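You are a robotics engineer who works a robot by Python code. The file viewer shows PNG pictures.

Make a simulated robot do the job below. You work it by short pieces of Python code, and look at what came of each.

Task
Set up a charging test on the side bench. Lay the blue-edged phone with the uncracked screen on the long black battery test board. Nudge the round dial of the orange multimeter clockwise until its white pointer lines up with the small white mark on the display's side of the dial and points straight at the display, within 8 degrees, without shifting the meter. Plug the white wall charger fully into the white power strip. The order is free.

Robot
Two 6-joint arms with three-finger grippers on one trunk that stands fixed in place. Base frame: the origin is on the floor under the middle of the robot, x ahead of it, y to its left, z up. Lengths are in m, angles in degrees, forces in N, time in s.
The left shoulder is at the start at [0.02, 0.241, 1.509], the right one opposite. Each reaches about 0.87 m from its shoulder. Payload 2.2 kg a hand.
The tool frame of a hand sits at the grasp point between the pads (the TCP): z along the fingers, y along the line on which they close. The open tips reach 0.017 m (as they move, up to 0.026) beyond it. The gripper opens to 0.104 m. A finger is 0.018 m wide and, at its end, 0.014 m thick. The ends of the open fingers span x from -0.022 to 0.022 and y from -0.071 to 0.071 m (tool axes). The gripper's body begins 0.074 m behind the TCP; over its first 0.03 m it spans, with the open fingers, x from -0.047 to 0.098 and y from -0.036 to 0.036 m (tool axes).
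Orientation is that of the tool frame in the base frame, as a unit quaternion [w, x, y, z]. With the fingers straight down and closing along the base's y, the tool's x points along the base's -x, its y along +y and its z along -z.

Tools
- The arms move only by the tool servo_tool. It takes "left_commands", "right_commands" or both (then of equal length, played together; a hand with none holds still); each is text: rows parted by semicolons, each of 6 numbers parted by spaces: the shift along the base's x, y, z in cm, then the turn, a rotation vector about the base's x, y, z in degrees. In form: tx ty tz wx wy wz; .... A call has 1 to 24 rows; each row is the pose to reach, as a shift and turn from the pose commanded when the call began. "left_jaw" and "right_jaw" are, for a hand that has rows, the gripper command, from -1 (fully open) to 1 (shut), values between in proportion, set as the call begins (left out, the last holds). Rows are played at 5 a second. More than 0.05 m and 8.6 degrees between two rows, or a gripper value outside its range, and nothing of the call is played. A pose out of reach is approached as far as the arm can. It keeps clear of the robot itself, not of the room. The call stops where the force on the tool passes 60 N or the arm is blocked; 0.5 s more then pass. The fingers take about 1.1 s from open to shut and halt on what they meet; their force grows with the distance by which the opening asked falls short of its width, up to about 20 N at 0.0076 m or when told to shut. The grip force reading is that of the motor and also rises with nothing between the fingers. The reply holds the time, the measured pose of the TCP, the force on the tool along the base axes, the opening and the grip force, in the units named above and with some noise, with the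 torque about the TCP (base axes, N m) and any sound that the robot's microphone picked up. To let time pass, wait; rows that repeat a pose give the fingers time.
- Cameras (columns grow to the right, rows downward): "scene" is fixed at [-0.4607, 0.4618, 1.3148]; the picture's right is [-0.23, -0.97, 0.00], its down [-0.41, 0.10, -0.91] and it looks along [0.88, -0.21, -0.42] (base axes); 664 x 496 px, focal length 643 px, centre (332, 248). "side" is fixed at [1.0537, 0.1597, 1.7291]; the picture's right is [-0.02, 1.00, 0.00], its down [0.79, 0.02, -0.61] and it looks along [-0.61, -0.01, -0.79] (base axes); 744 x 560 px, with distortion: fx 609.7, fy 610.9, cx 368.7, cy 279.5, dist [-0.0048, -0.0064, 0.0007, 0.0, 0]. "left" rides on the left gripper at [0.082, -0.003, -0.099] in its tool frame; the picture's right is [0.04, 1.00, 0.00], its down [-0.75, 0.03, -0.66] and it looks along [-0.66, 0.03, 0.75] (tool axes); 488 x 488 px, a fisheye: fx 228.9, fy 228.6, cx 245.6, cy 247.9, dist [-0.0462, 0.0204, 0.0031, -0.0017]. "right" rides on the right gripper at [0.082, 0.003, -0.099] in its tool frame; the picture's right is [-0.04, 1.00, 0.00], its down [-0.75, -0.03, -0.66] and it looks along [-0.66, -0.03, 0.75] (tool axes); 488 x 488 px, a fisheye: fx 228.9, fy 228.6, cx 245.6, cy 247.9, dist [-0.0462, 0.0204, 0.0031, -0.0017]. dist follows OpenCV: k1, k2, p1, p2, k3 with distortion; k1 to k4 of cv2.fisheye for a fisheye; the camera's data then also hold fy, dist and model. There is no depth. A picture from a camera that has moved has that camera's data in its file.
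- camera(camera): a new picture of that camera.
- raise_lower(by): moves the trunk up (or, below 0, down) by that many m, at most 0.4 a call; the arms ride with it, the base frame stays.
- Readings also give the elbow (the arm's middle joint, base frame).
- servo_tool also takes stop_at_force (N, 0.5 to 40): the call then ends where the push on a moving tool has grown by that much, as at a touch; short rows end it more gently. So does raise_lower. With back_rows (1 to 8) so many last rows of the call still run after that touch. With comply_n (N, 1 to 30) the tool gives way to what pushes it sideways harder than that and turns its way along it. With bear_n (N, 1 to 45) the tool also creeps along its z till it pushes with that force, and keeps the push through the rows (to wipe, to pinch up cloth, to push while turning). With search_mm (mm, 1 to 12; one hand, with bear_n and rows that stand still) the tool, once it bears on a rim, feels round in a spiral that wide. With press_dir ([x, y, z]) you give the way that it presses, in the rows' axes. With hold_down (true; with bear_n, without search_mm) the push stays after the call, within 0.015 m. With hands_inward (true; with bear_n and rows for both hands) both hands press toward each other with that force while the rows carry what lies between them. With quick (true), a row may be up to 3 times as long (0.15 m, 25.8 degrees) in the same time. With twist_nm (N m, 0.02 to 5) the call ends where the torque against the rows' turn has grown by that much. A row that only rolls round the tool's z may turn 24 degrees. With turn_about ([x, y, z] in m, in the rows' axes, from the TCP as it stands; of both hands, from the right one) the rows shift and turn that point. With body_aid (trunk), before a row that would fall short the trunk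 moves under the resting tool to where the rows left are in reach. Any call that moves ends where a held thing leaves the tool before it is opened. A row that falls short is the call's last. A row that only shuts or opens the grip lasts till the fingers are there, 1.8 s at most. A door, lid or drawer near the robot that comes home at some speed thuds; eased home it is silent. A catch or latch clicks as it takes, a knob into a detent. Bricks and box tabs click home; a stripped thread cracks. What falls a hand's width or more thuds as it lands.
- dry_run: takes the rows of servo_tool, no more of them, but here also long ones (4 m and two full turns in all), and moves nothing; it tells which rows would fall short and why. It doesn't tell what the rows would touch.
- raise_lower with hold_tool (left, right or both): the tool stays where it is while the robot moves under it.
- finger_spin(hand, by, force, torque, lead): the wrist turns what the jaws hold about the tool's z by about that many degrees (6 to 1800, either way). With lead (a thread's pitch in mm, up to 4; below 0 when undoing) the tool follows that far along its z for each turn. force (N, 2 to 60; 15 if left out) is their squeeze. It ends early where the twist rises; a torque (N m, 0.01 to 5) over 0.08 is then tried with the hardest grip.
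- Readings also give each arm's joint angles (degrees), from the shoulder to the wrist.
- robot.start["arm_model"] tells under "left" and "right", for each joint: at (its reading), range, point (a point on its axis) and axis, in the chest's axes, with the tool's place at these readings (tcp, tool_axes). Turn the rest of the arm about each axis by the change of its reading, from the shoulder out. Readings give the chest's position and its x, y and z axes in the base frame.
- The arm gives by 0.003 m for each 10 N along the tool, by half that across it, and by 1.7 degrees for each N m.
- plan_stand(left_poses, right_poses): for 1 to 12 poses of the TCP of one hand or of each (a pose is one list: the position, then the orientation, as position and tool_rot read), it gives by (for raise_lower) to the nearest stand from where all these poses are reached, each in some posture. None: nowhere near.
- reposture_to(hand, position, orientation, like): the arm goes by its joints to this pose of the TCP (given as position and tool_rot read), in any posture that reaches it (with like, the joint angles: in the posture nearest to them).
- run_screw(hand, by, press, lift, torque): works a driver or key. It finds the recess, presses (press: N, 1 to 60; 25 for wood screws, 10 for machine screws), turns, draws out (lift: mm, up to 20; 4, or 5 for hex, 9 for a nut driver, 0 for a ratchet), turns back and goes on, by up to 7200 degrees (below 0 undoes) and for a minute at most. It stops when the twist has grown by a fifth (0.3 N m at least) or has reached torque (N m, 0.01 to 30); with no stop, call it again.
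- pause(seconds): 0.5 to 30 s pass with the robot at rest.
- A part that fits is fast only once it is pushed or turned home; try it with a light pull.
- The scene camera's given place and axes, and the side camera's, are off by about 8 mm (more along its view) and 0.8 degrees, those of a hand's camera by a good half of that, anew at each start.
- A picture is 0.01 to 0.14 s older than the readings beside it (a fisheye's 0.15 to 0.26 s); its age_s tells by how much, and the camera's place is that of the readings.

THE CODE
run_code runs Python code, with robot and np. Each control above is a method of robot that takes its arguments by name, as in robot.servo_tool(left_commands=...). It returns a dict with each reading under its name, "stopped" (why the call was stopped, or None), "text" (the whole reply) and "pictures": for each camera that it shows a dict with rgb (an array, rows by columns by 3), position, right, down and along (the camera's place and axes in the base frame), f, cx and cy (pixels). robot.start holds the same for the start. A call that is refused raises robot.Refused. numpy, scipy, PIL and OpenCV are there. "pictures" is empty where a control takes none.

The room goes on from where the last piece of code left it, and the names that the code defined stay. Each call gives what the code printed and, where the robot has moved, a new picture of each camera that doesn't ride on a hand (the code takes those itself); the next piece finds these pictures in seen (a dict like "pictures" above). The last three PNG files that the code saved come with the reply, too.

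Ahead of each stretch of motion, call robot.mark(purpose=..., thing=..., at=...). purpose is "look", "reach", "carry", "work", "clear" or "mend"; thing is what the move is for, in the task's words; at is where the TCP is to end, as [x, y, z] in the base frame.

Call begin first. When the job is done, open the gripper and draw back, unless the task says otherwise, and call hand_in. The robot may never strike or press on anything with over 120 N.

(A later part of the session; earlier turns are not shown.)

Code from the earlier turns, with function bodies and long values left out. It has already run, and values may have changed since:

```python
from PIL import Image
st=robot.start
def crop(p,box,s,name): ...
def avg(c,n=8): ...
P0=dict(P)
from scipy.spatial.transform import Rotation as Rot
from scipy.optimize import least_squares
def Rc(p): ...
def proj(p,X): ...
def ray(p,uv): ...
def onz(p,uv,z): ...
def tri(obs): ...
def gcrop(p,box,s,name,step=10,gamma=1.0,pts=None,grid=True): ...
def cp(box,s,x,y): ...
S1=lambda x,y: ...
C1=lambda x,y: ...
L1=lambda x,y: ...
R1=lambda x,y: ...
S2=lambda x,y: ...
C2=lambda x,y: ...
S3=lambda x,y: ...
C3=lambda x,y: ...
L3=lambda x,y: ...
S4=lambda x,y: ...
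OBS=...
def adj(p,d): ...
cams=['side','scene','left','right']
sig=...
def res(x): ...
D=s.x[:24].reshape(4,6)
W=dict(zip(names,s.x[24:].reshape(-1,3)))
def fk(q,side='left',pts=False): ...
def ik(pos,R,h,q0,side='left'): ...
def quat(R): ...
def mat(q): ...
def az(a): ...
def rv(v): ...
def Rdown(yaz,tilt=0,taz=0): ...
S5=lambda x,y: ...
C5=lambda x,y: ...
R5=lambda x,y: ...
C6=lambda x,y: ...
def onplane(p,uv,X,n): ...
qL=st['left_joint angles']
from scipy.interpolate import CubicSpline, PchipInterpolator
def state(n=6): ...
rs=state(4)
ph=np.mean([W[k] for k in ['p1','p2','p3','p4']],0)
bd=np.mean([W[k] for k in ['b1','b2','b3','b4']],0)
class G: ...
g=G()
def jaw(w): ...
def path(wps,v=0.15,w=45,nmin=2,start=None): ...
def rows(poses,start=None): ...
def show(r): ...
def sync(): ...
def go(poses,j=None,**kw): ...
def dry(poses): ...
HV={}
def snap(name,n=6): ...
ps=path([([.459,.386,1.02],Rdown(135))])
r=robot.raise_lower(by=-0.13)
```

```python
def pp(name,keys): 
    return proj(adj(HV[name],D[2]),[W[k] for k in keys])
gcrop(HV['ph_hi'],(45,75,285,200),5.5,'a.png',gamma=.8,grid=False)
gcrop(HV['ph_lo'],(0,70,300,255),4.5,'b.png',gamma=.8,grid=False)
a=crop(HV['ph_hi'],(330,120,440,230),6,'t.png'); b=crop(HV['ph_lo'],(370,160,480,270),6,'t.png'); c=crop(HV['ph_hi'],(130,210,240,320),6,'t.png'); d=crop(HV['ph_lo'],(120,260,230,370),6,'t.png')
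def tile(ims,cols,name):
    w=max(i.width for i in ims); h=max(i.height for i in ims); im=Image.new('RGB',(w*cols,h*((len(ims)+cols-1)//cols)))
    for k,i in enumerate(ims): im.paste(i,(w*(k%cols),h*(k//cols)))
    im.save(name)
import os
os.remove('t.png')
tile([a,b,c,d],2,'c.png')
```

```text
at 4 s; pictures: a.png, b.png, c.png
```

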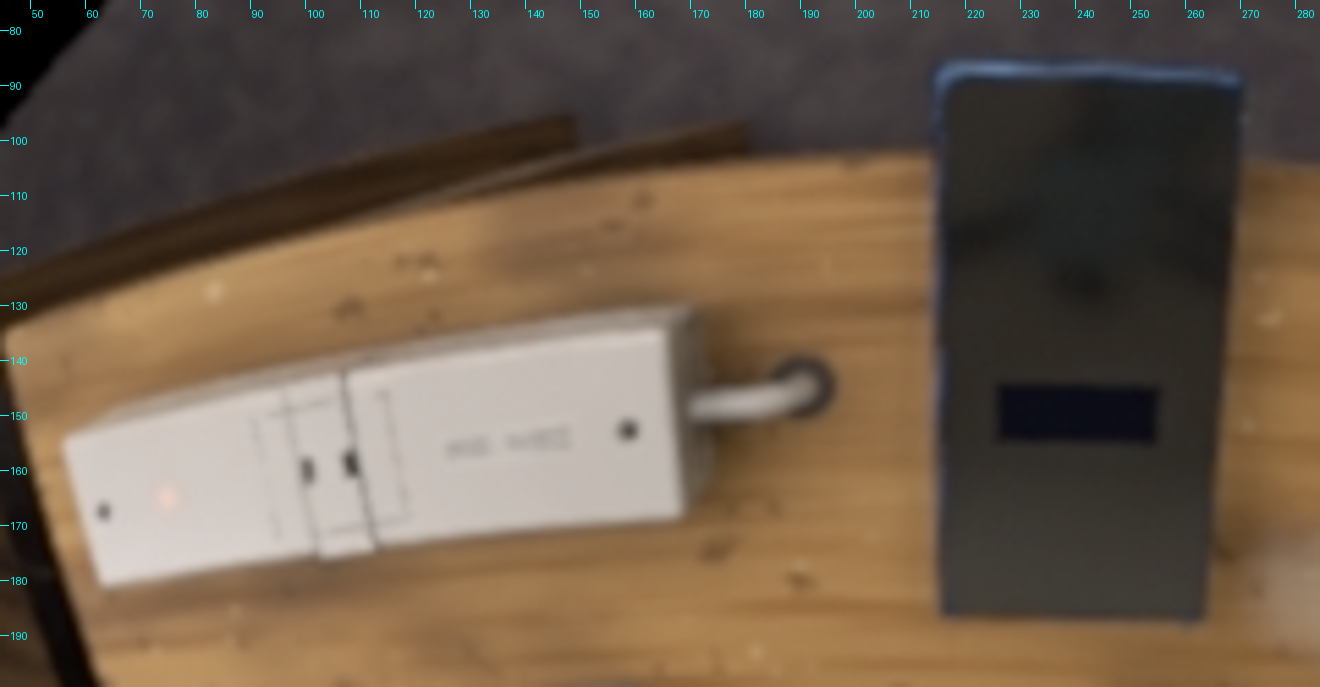

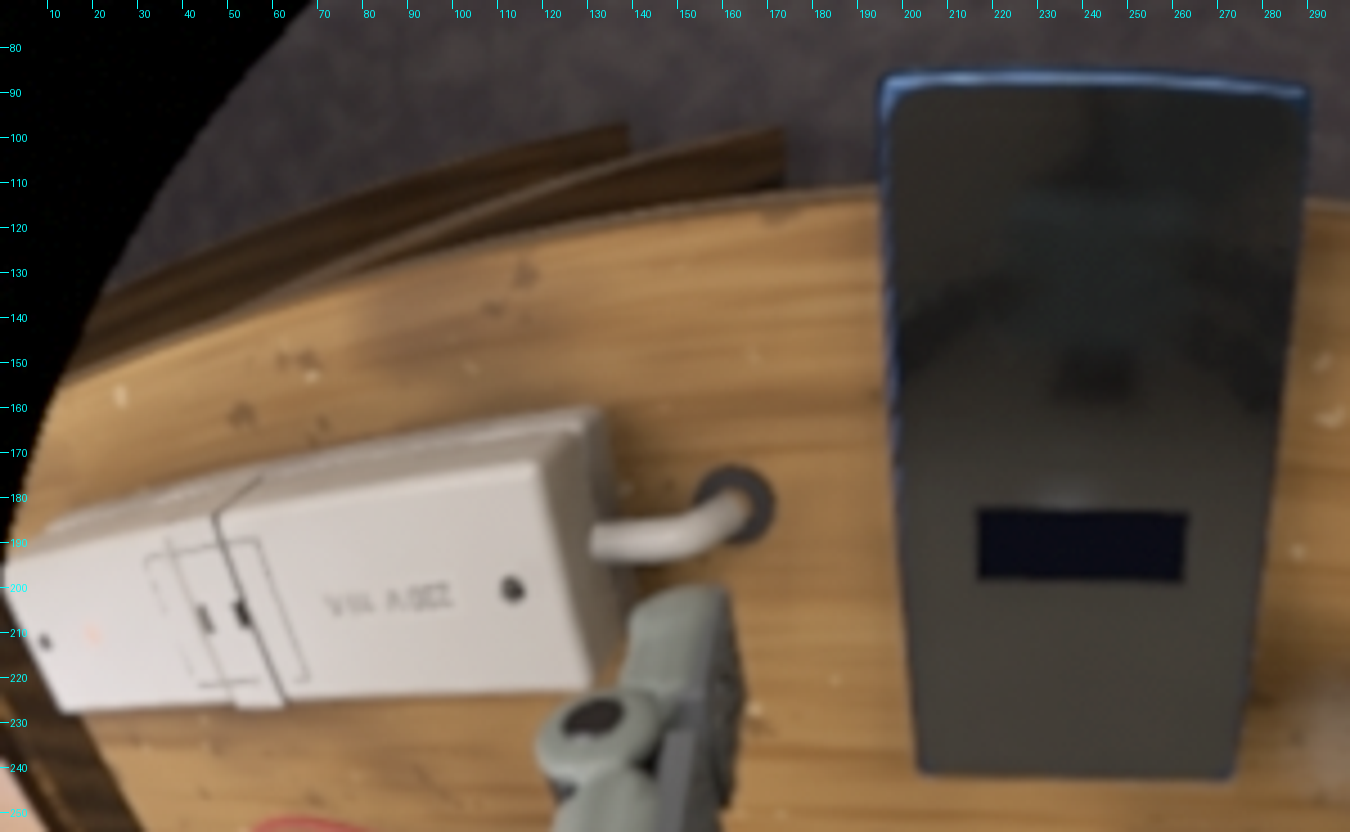

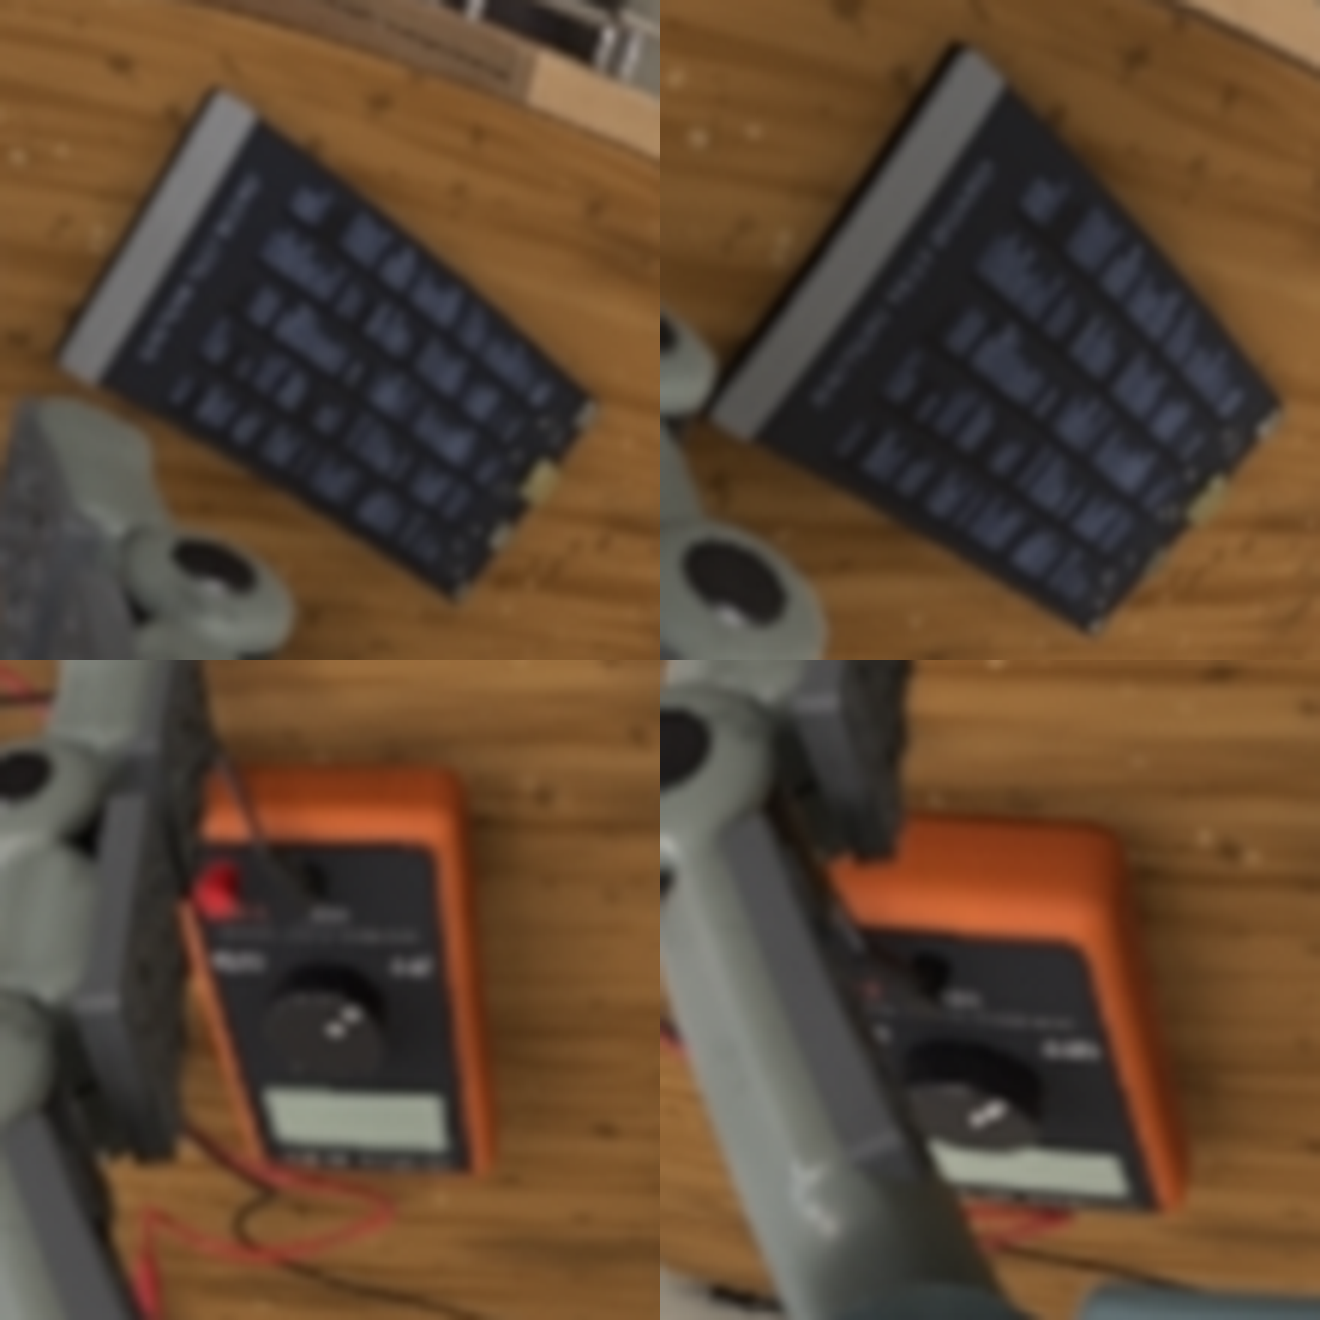

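```python
H1=lambda x,y:cp((45,75),5.5,x,y); H2=lambda x,y:cp((0,70),4.5,x,y)
Ha=lambda x,y:cp((330,120),6,x,y); Hb=lambda x,y:cp((370,160),6,x-660,y); Hc=lambda x,y:cp((130,210),6,x,y-660); Hd=lambda x,y:cp((120,260),6,x-660,y-660)
def add(k,**kw): OBS.setdefault(k,{}).update(kw)
for k in OBS:
    if 'left' in OBS[k]: OBS[k]['start']=OBS[k].pop('left')
add('screwA',ph_hi=H1(628,430),ph_lo=H2(512,589)); add('screwB',ph_hi=H1(104,512),ph_lo=H2(45,642))
add('slot1',ph_hi=H1(350,464),ph_lo=H2(241,614)); add('slot2',ph_hi=H1(307,470),ph_lo=H2(205,619))
add('st1',ph_hi=H1(667,328),ph_lo=H2(535,461)); add('st2',ph_hi=H1(684,518),ph_lo=H2(591,688)); add('st3',ph_hi=H1(101,588),ph_lo=H2(62,714)); add('st4',ph_hi=H1(62,437))
add('p1',ph_hi=H1(1244,72),ph_lo=H2(1311,87)); add('p2',ph_hi=H1(1205,623),ph_lo=H2(1234,781)); add('p3',ph_hi=H1(940,619),ph_lo=H2(918,775)); add('p4',ph_hi=H1(936,63),ph_lo=H2(881,73))
add('r1',side=S4(565,362),start=L1(421,332),ph_hi=H1(1160,386),ph_lo=H2(1188,513),scene=C1(344,700))
add('r2',side=S4(615,403),start=L1(453,363),ph_hi=H1(1157,444),ph_lo=H2(1184,583),scene=C1(308,686))
add('r3',side=S4(503,508),start=L1(374,437),ph_hi=H1(997,441),ph_lo=H2(978,580),scene=C1(415,617))
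add('r4',side=S4(453,466),start=L1(343,408),ph_hi=H1(997,383),ph_lo=H2(976,508),scene=C1(456,630))
add('sp1',side=S1(116,415),ph_hi=H1(214,291),ph_lo=H2(121,396),scene=C1(1139,366),right=R1(291,354))
add('sp3',side=S4(768,73),ph_hi=Ha(17,156),ph_lo=Hb(697,136)); add('sp4',side=S4(836,46),ph_hi=Ha(60,151),ph_lo=Hb(754,130))
add('sp5',side=S4(565,266),ph_hi=H1(1269,319),ph_lo=H2(1329,417),scene=C1(343,811))
add('b1',ph_hi=Ha(221,87),ph_lo=Hb(965,44)); add('b2',ph_hi=Ha(58,364),ph_lo=Hb(710,417)); add('b3',ph_hi=Ha(458,606),ph_lo=Hb(1095,638)); add('b4',ph_hi=Ha(600,404),ph_lo=Hb(1286,408)); add('gold',ph_hi=Ha(541,482),ph_lo=Hb(1207,503))
add('d1',ph_hi=Hc(443,1096),ph_lo=Hd(1119,1158)); add('d2',ph_hi=Hc(449,1150),ph_lo=Hd(1130,1197)); add('d3',ph_hi=Hc(277,1143)); add('d4',ph_hi=Hc(263,1088))
def bundle(verbose=True):
    global W,CAM,Dm
    names=[k for k in OBS if len(OBS[k])>=2]
    hv=[v for v in HV if any(v in OBS[k] for k in names)]
    base={**{c:P0[c] for c in ['side','scene','right']},**{v:HV[v] for v in hv}}
    X0=np.array([W[k] if k in W else tri([(base[c],uv) for c,uv in OBS[k].items()])[0] for k in names])
    by={c:([i for i,k in enumerate(names) if c in OBS[k]],np.array([OBS[k][c] for k in names if c in OBS[k]])) for c in base}
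    nc=4+len(hv); sv=np.array([.0006]*3+[np.radians(.12)]*3)
    def cams_(x):
        Dd=x[:6*nc].reshape(nc,6); Q={c:adj(P0[c],Dd[i]) for i,c in enumerate(cams) if c!='left'}
        for i,v in enumerate(hv): Q[v]=adj(HV[v],Dd[2]+Dd[4+i])
        return Dd,Q
    def res(x):
        Dd,Q=cams_(x); X=x[6*nc:].reshape(-1,3)
        r=[Dd[i]/sig[c] for i,c in enumerate(cams)]+[(Dd[4:]/sv).ravel()]
        for c,(ix,uv) in by.items(): r.append(((proj(Q[c],X[ix])-uv)/.4).ravel())
        return np.concatenate(r)
    s=least_squares(res,np.r_[np.zeros(6*nc),X0.ravel()],loss='soft_l1',f_scale=1.5,x_scale=0.01)
    Dd,CAM=cams_(s.x); Dm=Dd[2]; W=dict(zip(names,s.x[6*nc:].reshape(-1,3)))
    print('rms',np.sqrt(np.mean(s.fun**2)))
    for n,d in zip(cams+hv,Dd): print(n,(d[:3]*1000).round(1),np.degrees(d[3:]).round(2))
    if verbose:
        for k in names: print(k,W[k],'maxres %.1f'%max(np.linalg.norm(proj(CAM[c],W[k])[0]-uv) for c,uv in OBS[k].items()))
bundle()
for v,p in HV.items(): print(v,p['tR'].T@(p['position']-p['tp']),p['tR'].T@p['along'],p['tR'].T@p['right'])
```

```text
rms 0.89136474964475
side [-1.5 -3.3  4.5] [-0.02  0.4   0.15]
scene [ 4.6 -2.7  5.2] [-0.73  0.06 -0.12]
left [ 0.6  2.2 12.6] [0.26 0.13 0.29]
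right [-1.7  0.5  0.3] [-0.39 -0.32 -0.18]
start [-0.1  0.  -0.2] [-0.07  0.   -0.01]
ph_hi [-0.1 -0.4 -0.1] [ 0.07  0.06 -0.01]
ph_lo [0.2 0.5 0.4] [ 0.04 -0.04  0.06]
screwA [0.5442 0.3148 0.8316] maxres 0.3
screwB [0.6684 0.1903 0.8312] maxres 0.2
slot1 [0.6012 0.2575 0.8309] maxres 0.2
slot2 [0.6113 0.2473 0.831 ] maxres 0.4
st1 [0.519  0.3053 0.83  ] maxres 0.5
st2 [0.5537 0.3394 0.8299] maxres 0.5
st3 [0.6934 0.1994 0.8309] maxres 0.3
st4 [0.6587 0.1648 0.829 ] maxres 0.5
ch1 [0.6837 0.3703 0.8202] maxres 0.4
ch2 [0.7141 0.4001 0.8208] maxres 0.4
ch3 [0.7491 0.3634 0.8215] maxres 0.2
ch4 [0.7191 0.3353 0.8202] maxres 0.5
d1 [0.6931 0.5216 0.8289] maxres 0.3
d2 [0.7122 0.5398 0.8289] maxres 0.3
d3 [0.7536 0.4979 0.8303] maxres 0.5
d4 [0.7347 0.4801 0.8294] maxres 0.7
b1 [0.3129 0.4906 0.8034] maxres 0.5
b2 [0.3912 0.5281 0.8041] maxres 0.4
b3 [0.3104 0.6957 0.8048] maxres 0.4
b4 [0.2329 0.6585 0.8038] maxres 0.8
gold [0.2666 0.6682 0.8065] maxres 0.3
p1 [0.3854 0.3562 0.8066] maxres 0.3
p2 [0.4896 0.4608 0.8061] maxres 0.8
p3 [0.5392 0.4109 0.8066] maxres 0.4
p4 [0.4343 0.3069 0.8079] maxres 0.5
dial [0.6845 0.471  0.8424] maxres 0.3
ptr_in [0.68   0.4708 0.8441] maxres 0.1
ptr_out [0.6671 0.4714 0.8431] maxres 0.1
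V [0.7026 0.4905 0.8281] maxres 0.3
r1 [0.4539 0.4031 0.8086] maxres 1.2
r2 [0.4643 0.4133 0.809 ] maxres 0.8
r3 [0.4921 0.3856 0.8089] maxres 0.7
r4 [0.4816 0.3753 0.8085] maxres 0.6
sp1 [0.6061 0.179  0.7992] maxres 0.2
sp3 [0.3695 0.4719 0.8047] maxres 5.1
sp4 [0.3585 0.4811 0.8003] maxres 0.1
sp5 [0.4224 0.4091 0.7989] maxres 0.5
start [ 0.0802 -0.0033 -0.0993] [-0.6555  0.025   0.7547] [ 0.0376  0.9993 -0.0003]
ph_hi [ 0.0825 -0.0037 -0.0998] [-0.657   0.0248  0.7534] [0.0391 0.9993 0.0011]
ph_lo [ 0.0816 -0.004  -0.0992] [-0.6541  0.0255  0.7559] [ 0.0383  0.9993 -0.0005]
at 4 s; pictures: none, as the robot has not moved
```

```python
TC=dict(HV['start']); TC['position']=np.array([.082,-.0033,-.0993])
for k in ['right','down','along']: TC[k]=np.mean([p['tR'].T@p[k] for p in HV.values()],0)
TC0=dict(TC)
for lab,T in [('nominal',TC0),('fit',adj(TC0,Dm))]:
    print(lab,T['position'])
    for gap,s_,pts in [(.104,2,[(695,745,.024),(787,525,.024),(761,438,.024),(708,385,.022),(219,563,.011),(232,470,.011),(283,410,.009)]),(.088,2.2,[(764,815,.024),(841,566,.024),(804,472,.024),(735,410,.022),(264,604,.011),(289,504,.011),(352,441,.009)])]:
        print(gap,[tuple((onplane(T,cp((0,0),s_,x,y),[xx,0,0],[1,0,0])[1:]*1000).round(1).tolist()) for x,y,xx in pts])
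gcrop(HV['ph_lo'],(90,170,410,400),4,'a.png',gamma=.7,grid=False)
gcrop(avg('side'),(450,220,580,360),7,'b.png',gamma=.8,grid=False)
```

```text
nominal [ 0.082  -0.0033 -0.0993]
0.104 [(26.8, -83.3), (64.4, -39.2), (75.6, -3.6), (73.1, 31.6), (-61.8, -42.9), (-73.9, -9.3), (-71.8, 26.7)]
0.088 [(26.8, -82.7), (59.3, -35.9), (66.2, -0.4), (59.7, 37.7), (-57.9, -38.2), (-65.8, -3.7), (-59.6, 32.3)]
fit [ 0.0721 -0.0023 -0.0913]
0.104 [(22.5, -77.9), (54.0, -41.4), (63.6, -11.6), (62.3, 18.7), (-52.9, -42.0), (-63.4, -12.6), (-61.8, 19.3)]
0.088 [(22.6, -77.4), (49.8, -38.6), (55.9, -8.9), (51.1, 24.0), (-49.5, -37.9), (-56.3, -7.8), (-51.1, 24.2)]
at 4 s; pictures: a.png, b.png
```

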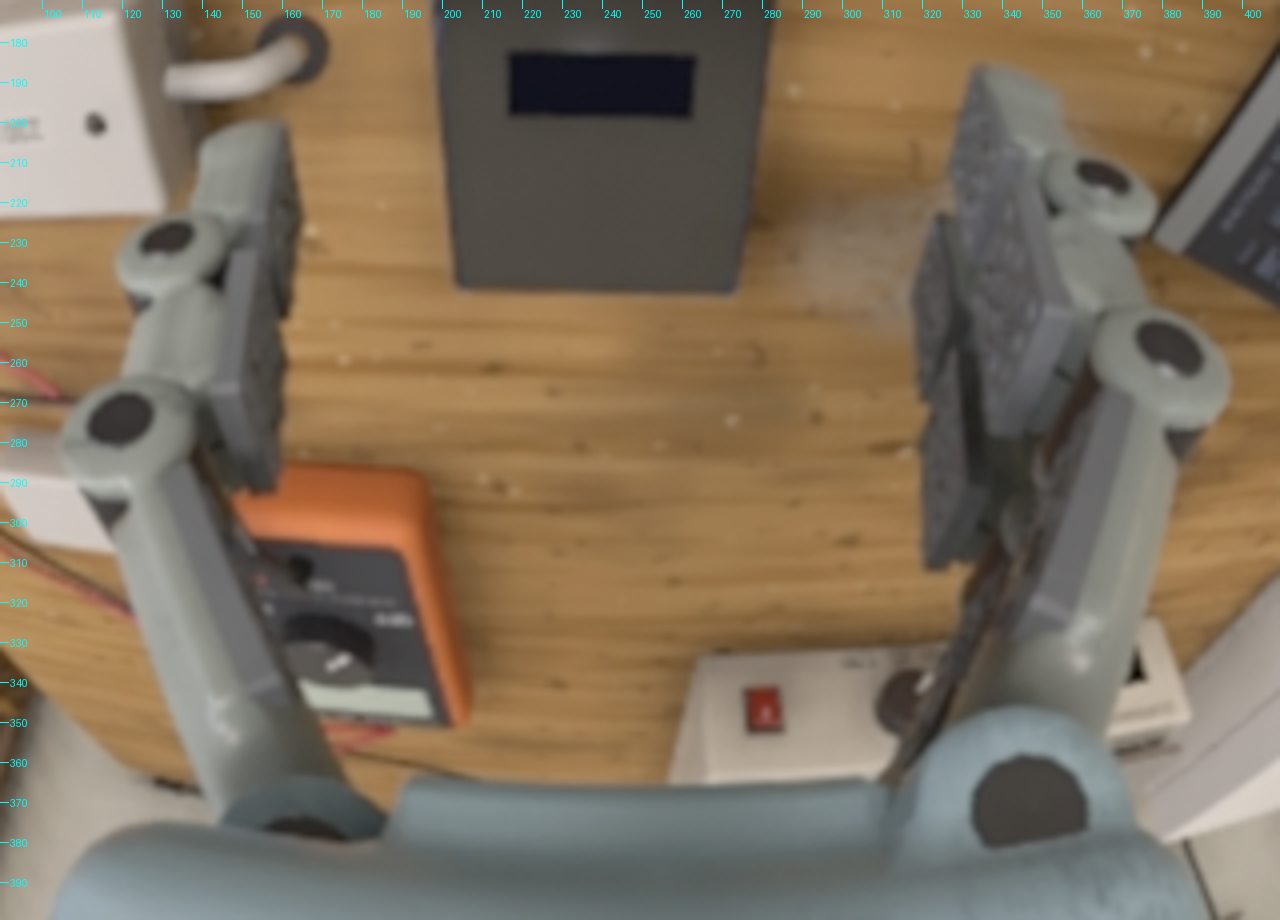

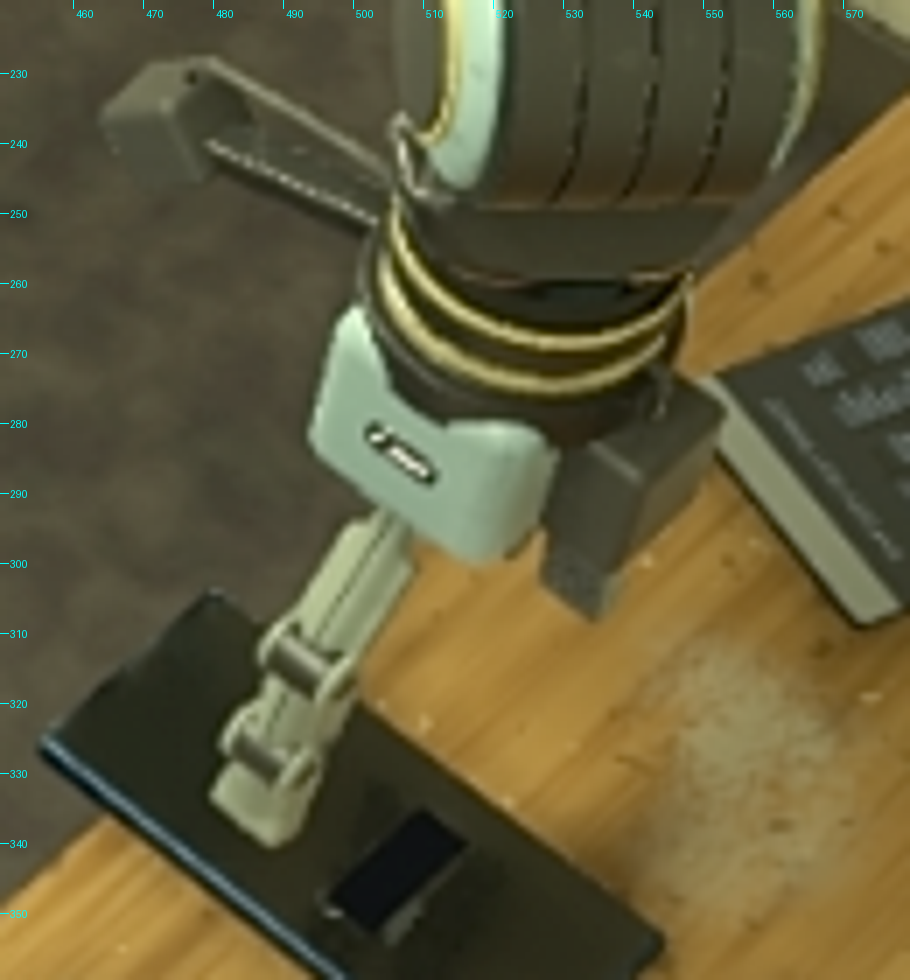

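```python
TC=adj(TC0,Dm)
def hcam(name): return CAM[name] if name in CAM else adj(HV[name],Dm)
ph=np.mean([W[k] for k in ['p1','p2','p3','p4']],0); bd=np.mean([W[k] for k in ['b1','b2','b3','b4']],0)
def azi(v): return np.degrees(np.arctan2(v[1],v[0]))
pha=azi(W['p2']+W['p3']-W['p1']-W['p4']); bda=azi(W['b3']+W['b4']-W['b1']-W['b2'])
print(ph,pha,bd,bda)
for nm,uv,z in [('grommet',H2(733,505),.801),('grommet edge',H2(775,505),.801),('cord',H2(745,510),.81)]:
    X=onz(CAM['ph_lo'],uv,z); print(nm,X,'along',(X-ph)@az(pha),'across',(X-ph)@az(pha+90))
```

```text
[0.4621 0.3837 0.8068] 44.92452953569026 [0.3119 0.5932 0.804 ] 115.60005933435801
grommet [0.5179 0.3406 0.801 ] along 0.00905056603039814 across -0.06994084867754317
grommet edge [0.5119 0.3472 0.801 ] along 0.00950041503803375 across -0.06098613037820779
cord [0.5119 0.3427 0.81  ] along 0.006253670680468777 across -0.06417070248466687
at 4 s; pictures: none, as the robot has not moved
```

```python
Rg=Rdown(pha+90); pg=np.array([ph[0],ph[1],.8255])
robot.mark(purpose='reach',thing='blue-edged phone',at=pg.tolist())
r=go(path([(pg+[0,0,.03],Rg),(pg,Rg)],v=.05),jaw(.078))
snap('ph_at')
Xs=[W[k] for k in ['p1','p2','p3','p4','r1','r2','r3','r4','screwA','sp5']]
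gcrop(HV['ph_at'],(0,40,488,400),2.7,'a.png',step=20,gamma=.75,grid=False,pts=proj(hcam('ph_at'),Xs))
```

```text
stopped: None t 6.1 pos [0.4624, 0.3836, 0.8255] err mm [ 0.3 -0.1  0. ] deg [ 0.32  0.13 -0.  ]
 F [-0.3, 0.1, 0.2] M [0.0, 0.01, -0.01] gap 0.0779 grip 0.2 q [17.9, 17.3, 0.0, 70.2, 16.2, -88.7, 39.0] h 1.3792
  > left joints allow a turn about the tool's z of: [210.0, -130.0]
at 6 s; pictures: scene, side, a.png
```

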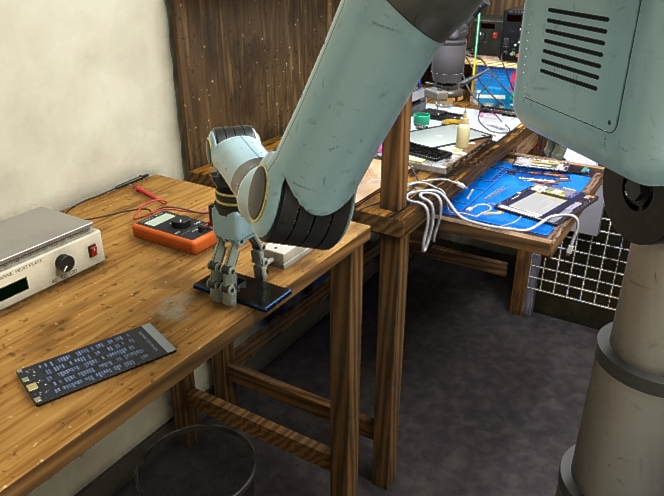

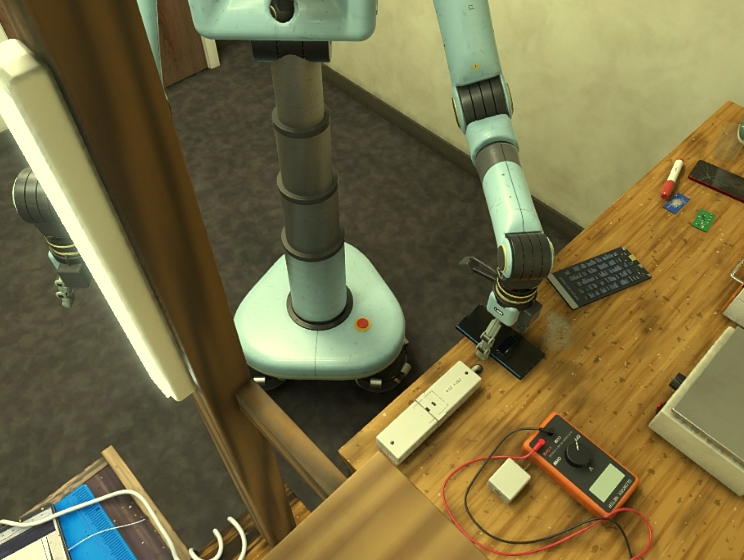

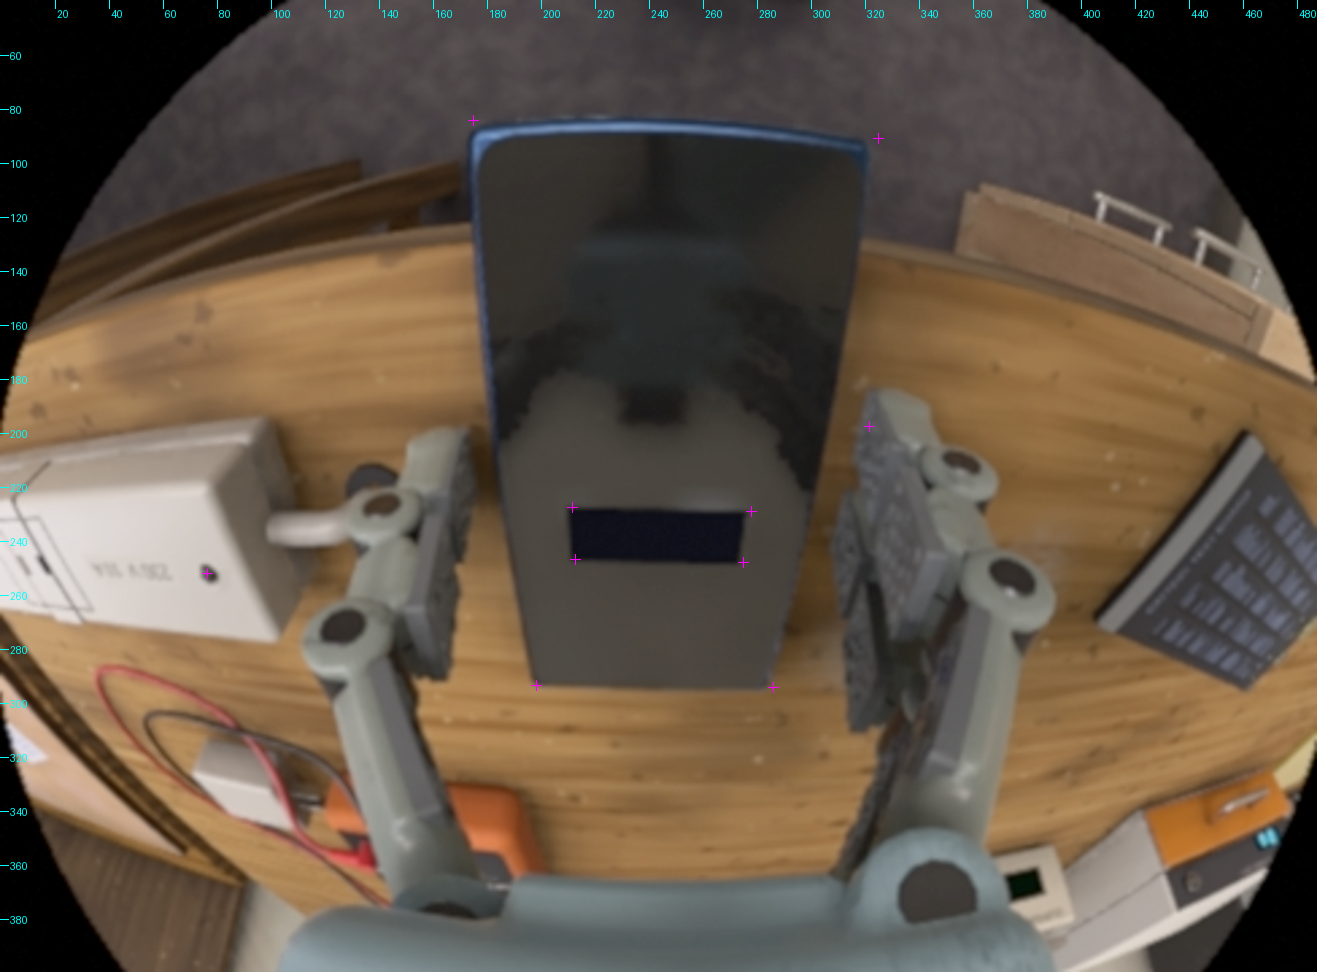

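```python
pg=pg+[0,0,-.0005]
r=go([(pg,Rg)]*2,jaw(.054))
snap('ph_grip')
gcrop(HV['ph_grip'],(0,40,488,400),2.7,'a.png',step=20,gamma=.75,grid=False,pts=proj(hcam('ph_grip'),Xs))
gcrop(avg('scene'),(180,230,310,330),8,'b.png',gamma=.8,grid=False)
```

```text
stopped: None t 7.0 pos [0.4621, 0.3838, 0.8257] err mm [-0.   0.1  0.7] deg [ 0.32  0.13 -0.  ]
 F [-0.6, 0.8, 0.5] M [-0.02, -0.06, -0.01] gap 0.069 grip 20.0 q [17.9, 17.4, 0.0, 70.2, 16.3, -88.7, 39.0] h 1.3792
  > left joints allow a turn about the tool's z of: [210.0, -130.0]
at 7 s; pictures: scene, side, a.png, b.png
```

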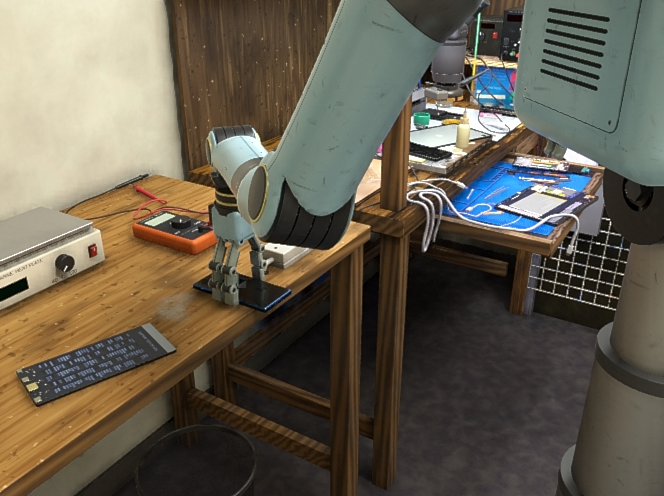

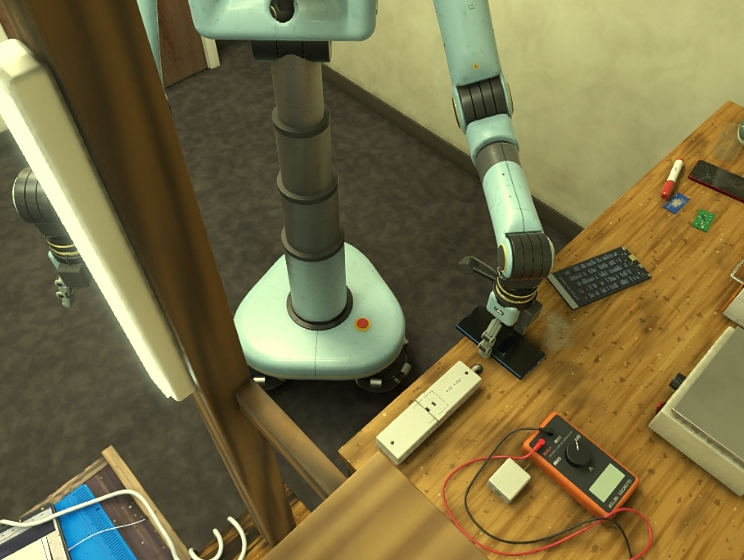

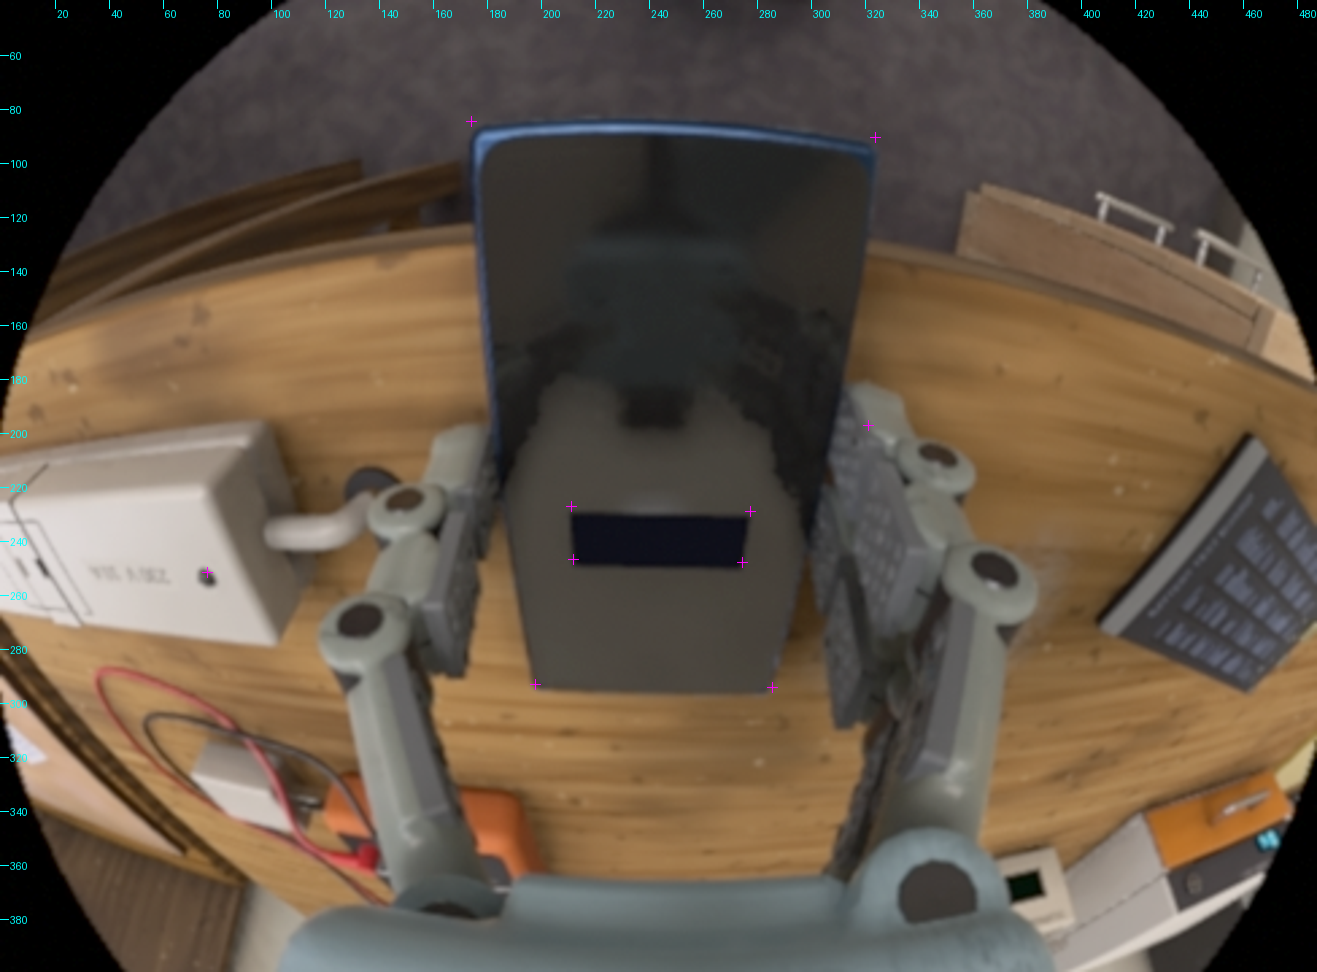

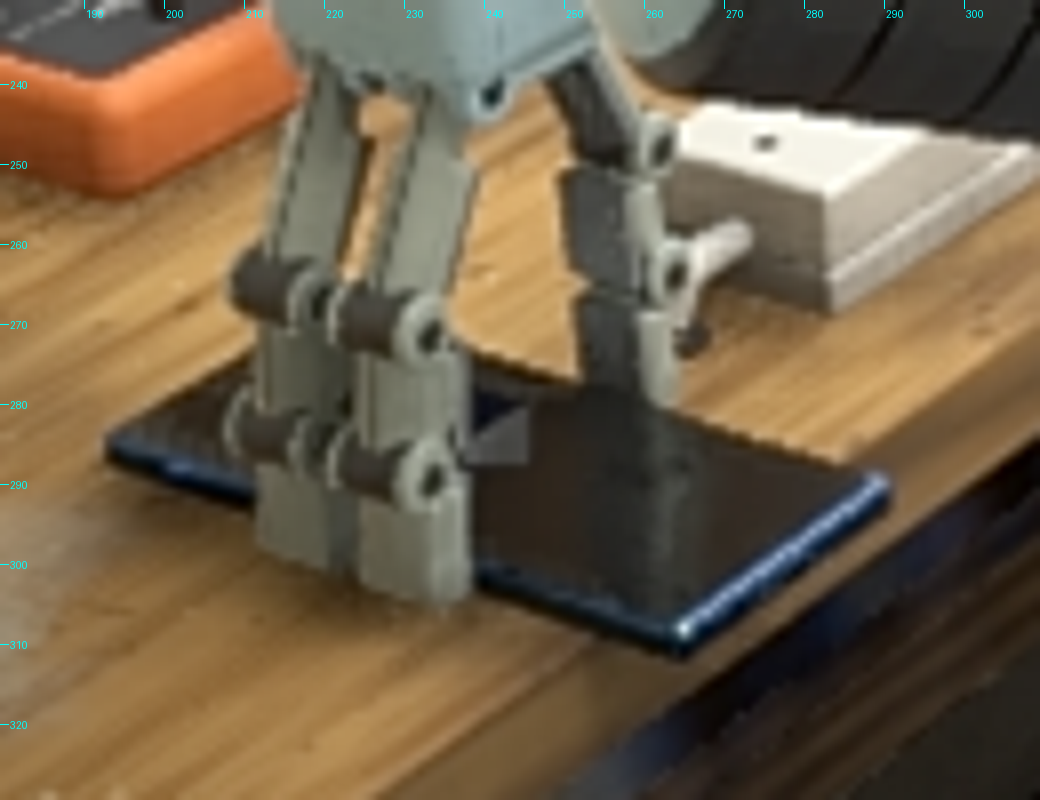

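```python
Rb=Rdown(bda+90); pb=np.array([bd[0],bd[1],.8295])-0.003*az(bda)
mid=lambda s:Rdown(pha+90+s*(bda-pha))
ps=[(pg+[0,0,.004],Rg),(pg+[0,0,.014],Rg),(pg+[0,.004,.026],mid(.01))]
ps+=path([((pg+pb)/2+[.008,.008,.04],mid(.5)),(pb+[0,0,.024],Rb)],start=ps[-1],v=.12,w=30)
ps+=[(pb+[0,0,.014],Rb),(pb+[0,0,.010],Rb)]
print(len(ps)); dry(ps)
robot.mark(purpose='carry',thing='blue-edged phone to the battery test board',at=pb.tolist())
r=go(ps)
snap('bd_hi')
gcrop(HV['bd_hi'],(0,40,488,400),2.7,'a.png',step=20,gamma=.75,grid=False,pts=proj(hcam('bd_hi'),[W[k] for k in ['b1','b2','b3','b4','gold']]))
gcrop(avg('scene'),(0,280,200,420),6,'b.png',gamma=.8,grid=False)
```

```text
17
every row is in reach
stopped: None t 10.8 pos [0.3132, 0.5927, 0.8394] err mm [ 0.   2.2 -0.1] deg [-0.04  0.16 -0.18]
 F [-0.2, -0.4, -1.5] M [0.05, -0.01, 0.02] gap 0.069 grip 20.0 q [-6.3, 50.5, 0.0, 74.7, 53.0, -73.9, 103.3] h 1.3792
  > left joints allow a turn about the tool's z of: [270.0, -60.0]
at 11 s; pictures: scene, side, a.png, b.png
```

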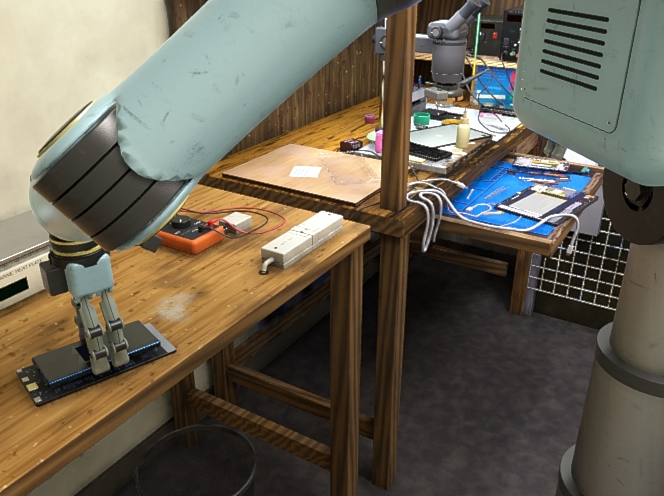

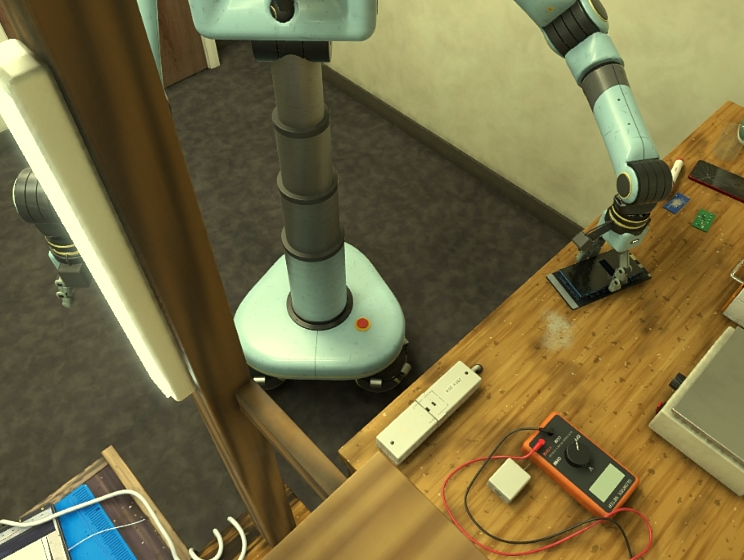

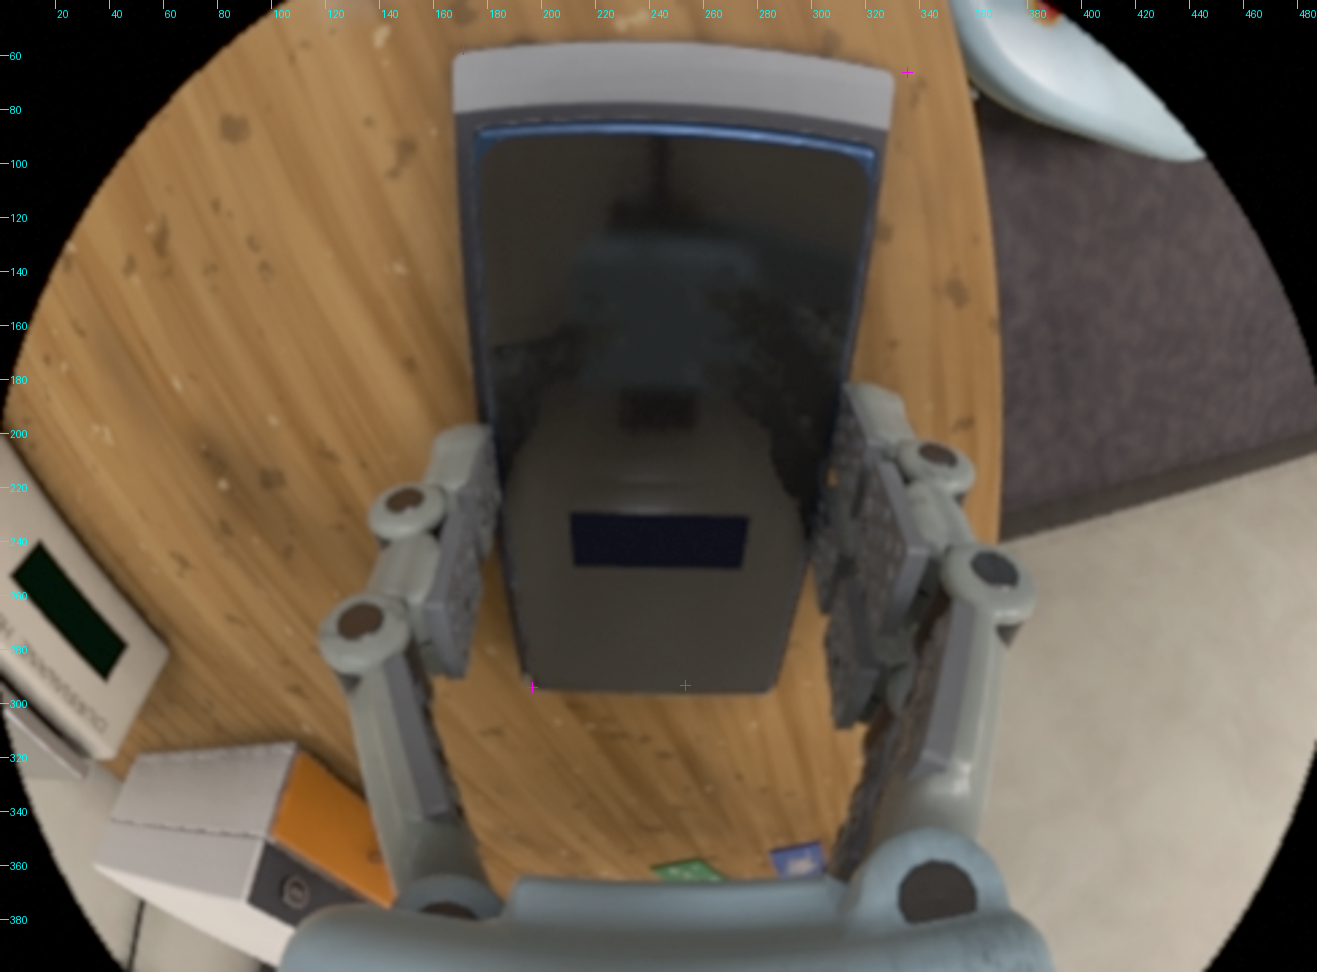

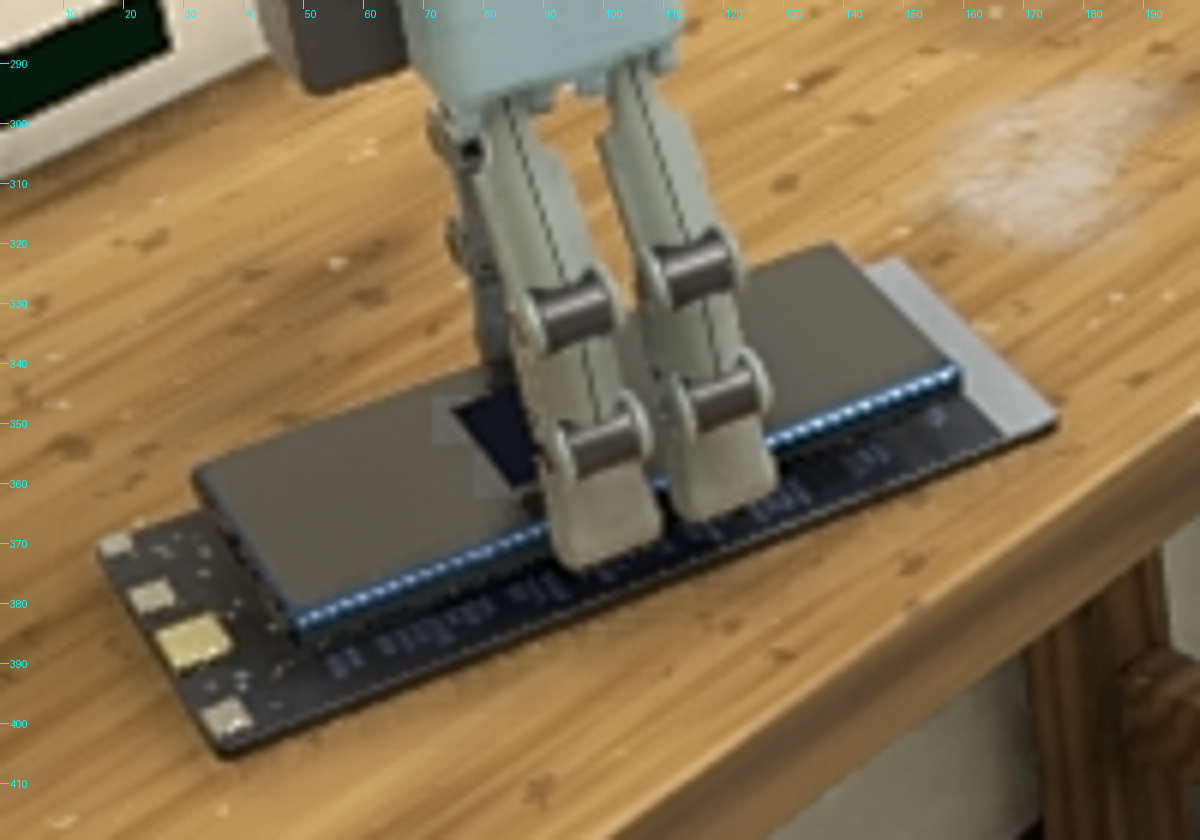

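```python
ps=[(pb+[0,0,dz],Rb) for dz in [.007,.004,.002,.0005,-.001,-.002]]
r=go(ps,stop_at_force=2.5)
snap('bd_at')
gcrop(HV['bd_at'],(0,40,488,400),2.7,'a.png',step=20,gamma=.75,grid=False)
gcrop(avg('scene'),(0,280,200,420),6,'b.png',gamma=.8,grid=False)
```

```text
stopped: stopped in row 6 (left hand): the force on the tool changed by as much as was asked; the commanded pose now lies on the row's line, as far along as the tool got t 12.4 pos [0.3149, 0.5923, 0.8308] err mm [1.7 1.8 3.3] deg [-0.04  0.16 -0.18]
 F [0.0, 0.2, -0.5] M [0.05, -0.02, 0.01] gap 0.069 grip 19.6 q [-5.0, 49.0, 0.0, 72.8, 51.6, -73.7, 102.0] h 1.3792
  > left joints allow a turn about the tool's z of: [270.0, -70.0]
  > stopped in row 6 (left hand): the force on the tool changed by as much as was asked; the commanded pose now lies on the row's line, as far along as the tool got
at 12 s; pictures: scene, side, a.png, b.png
```

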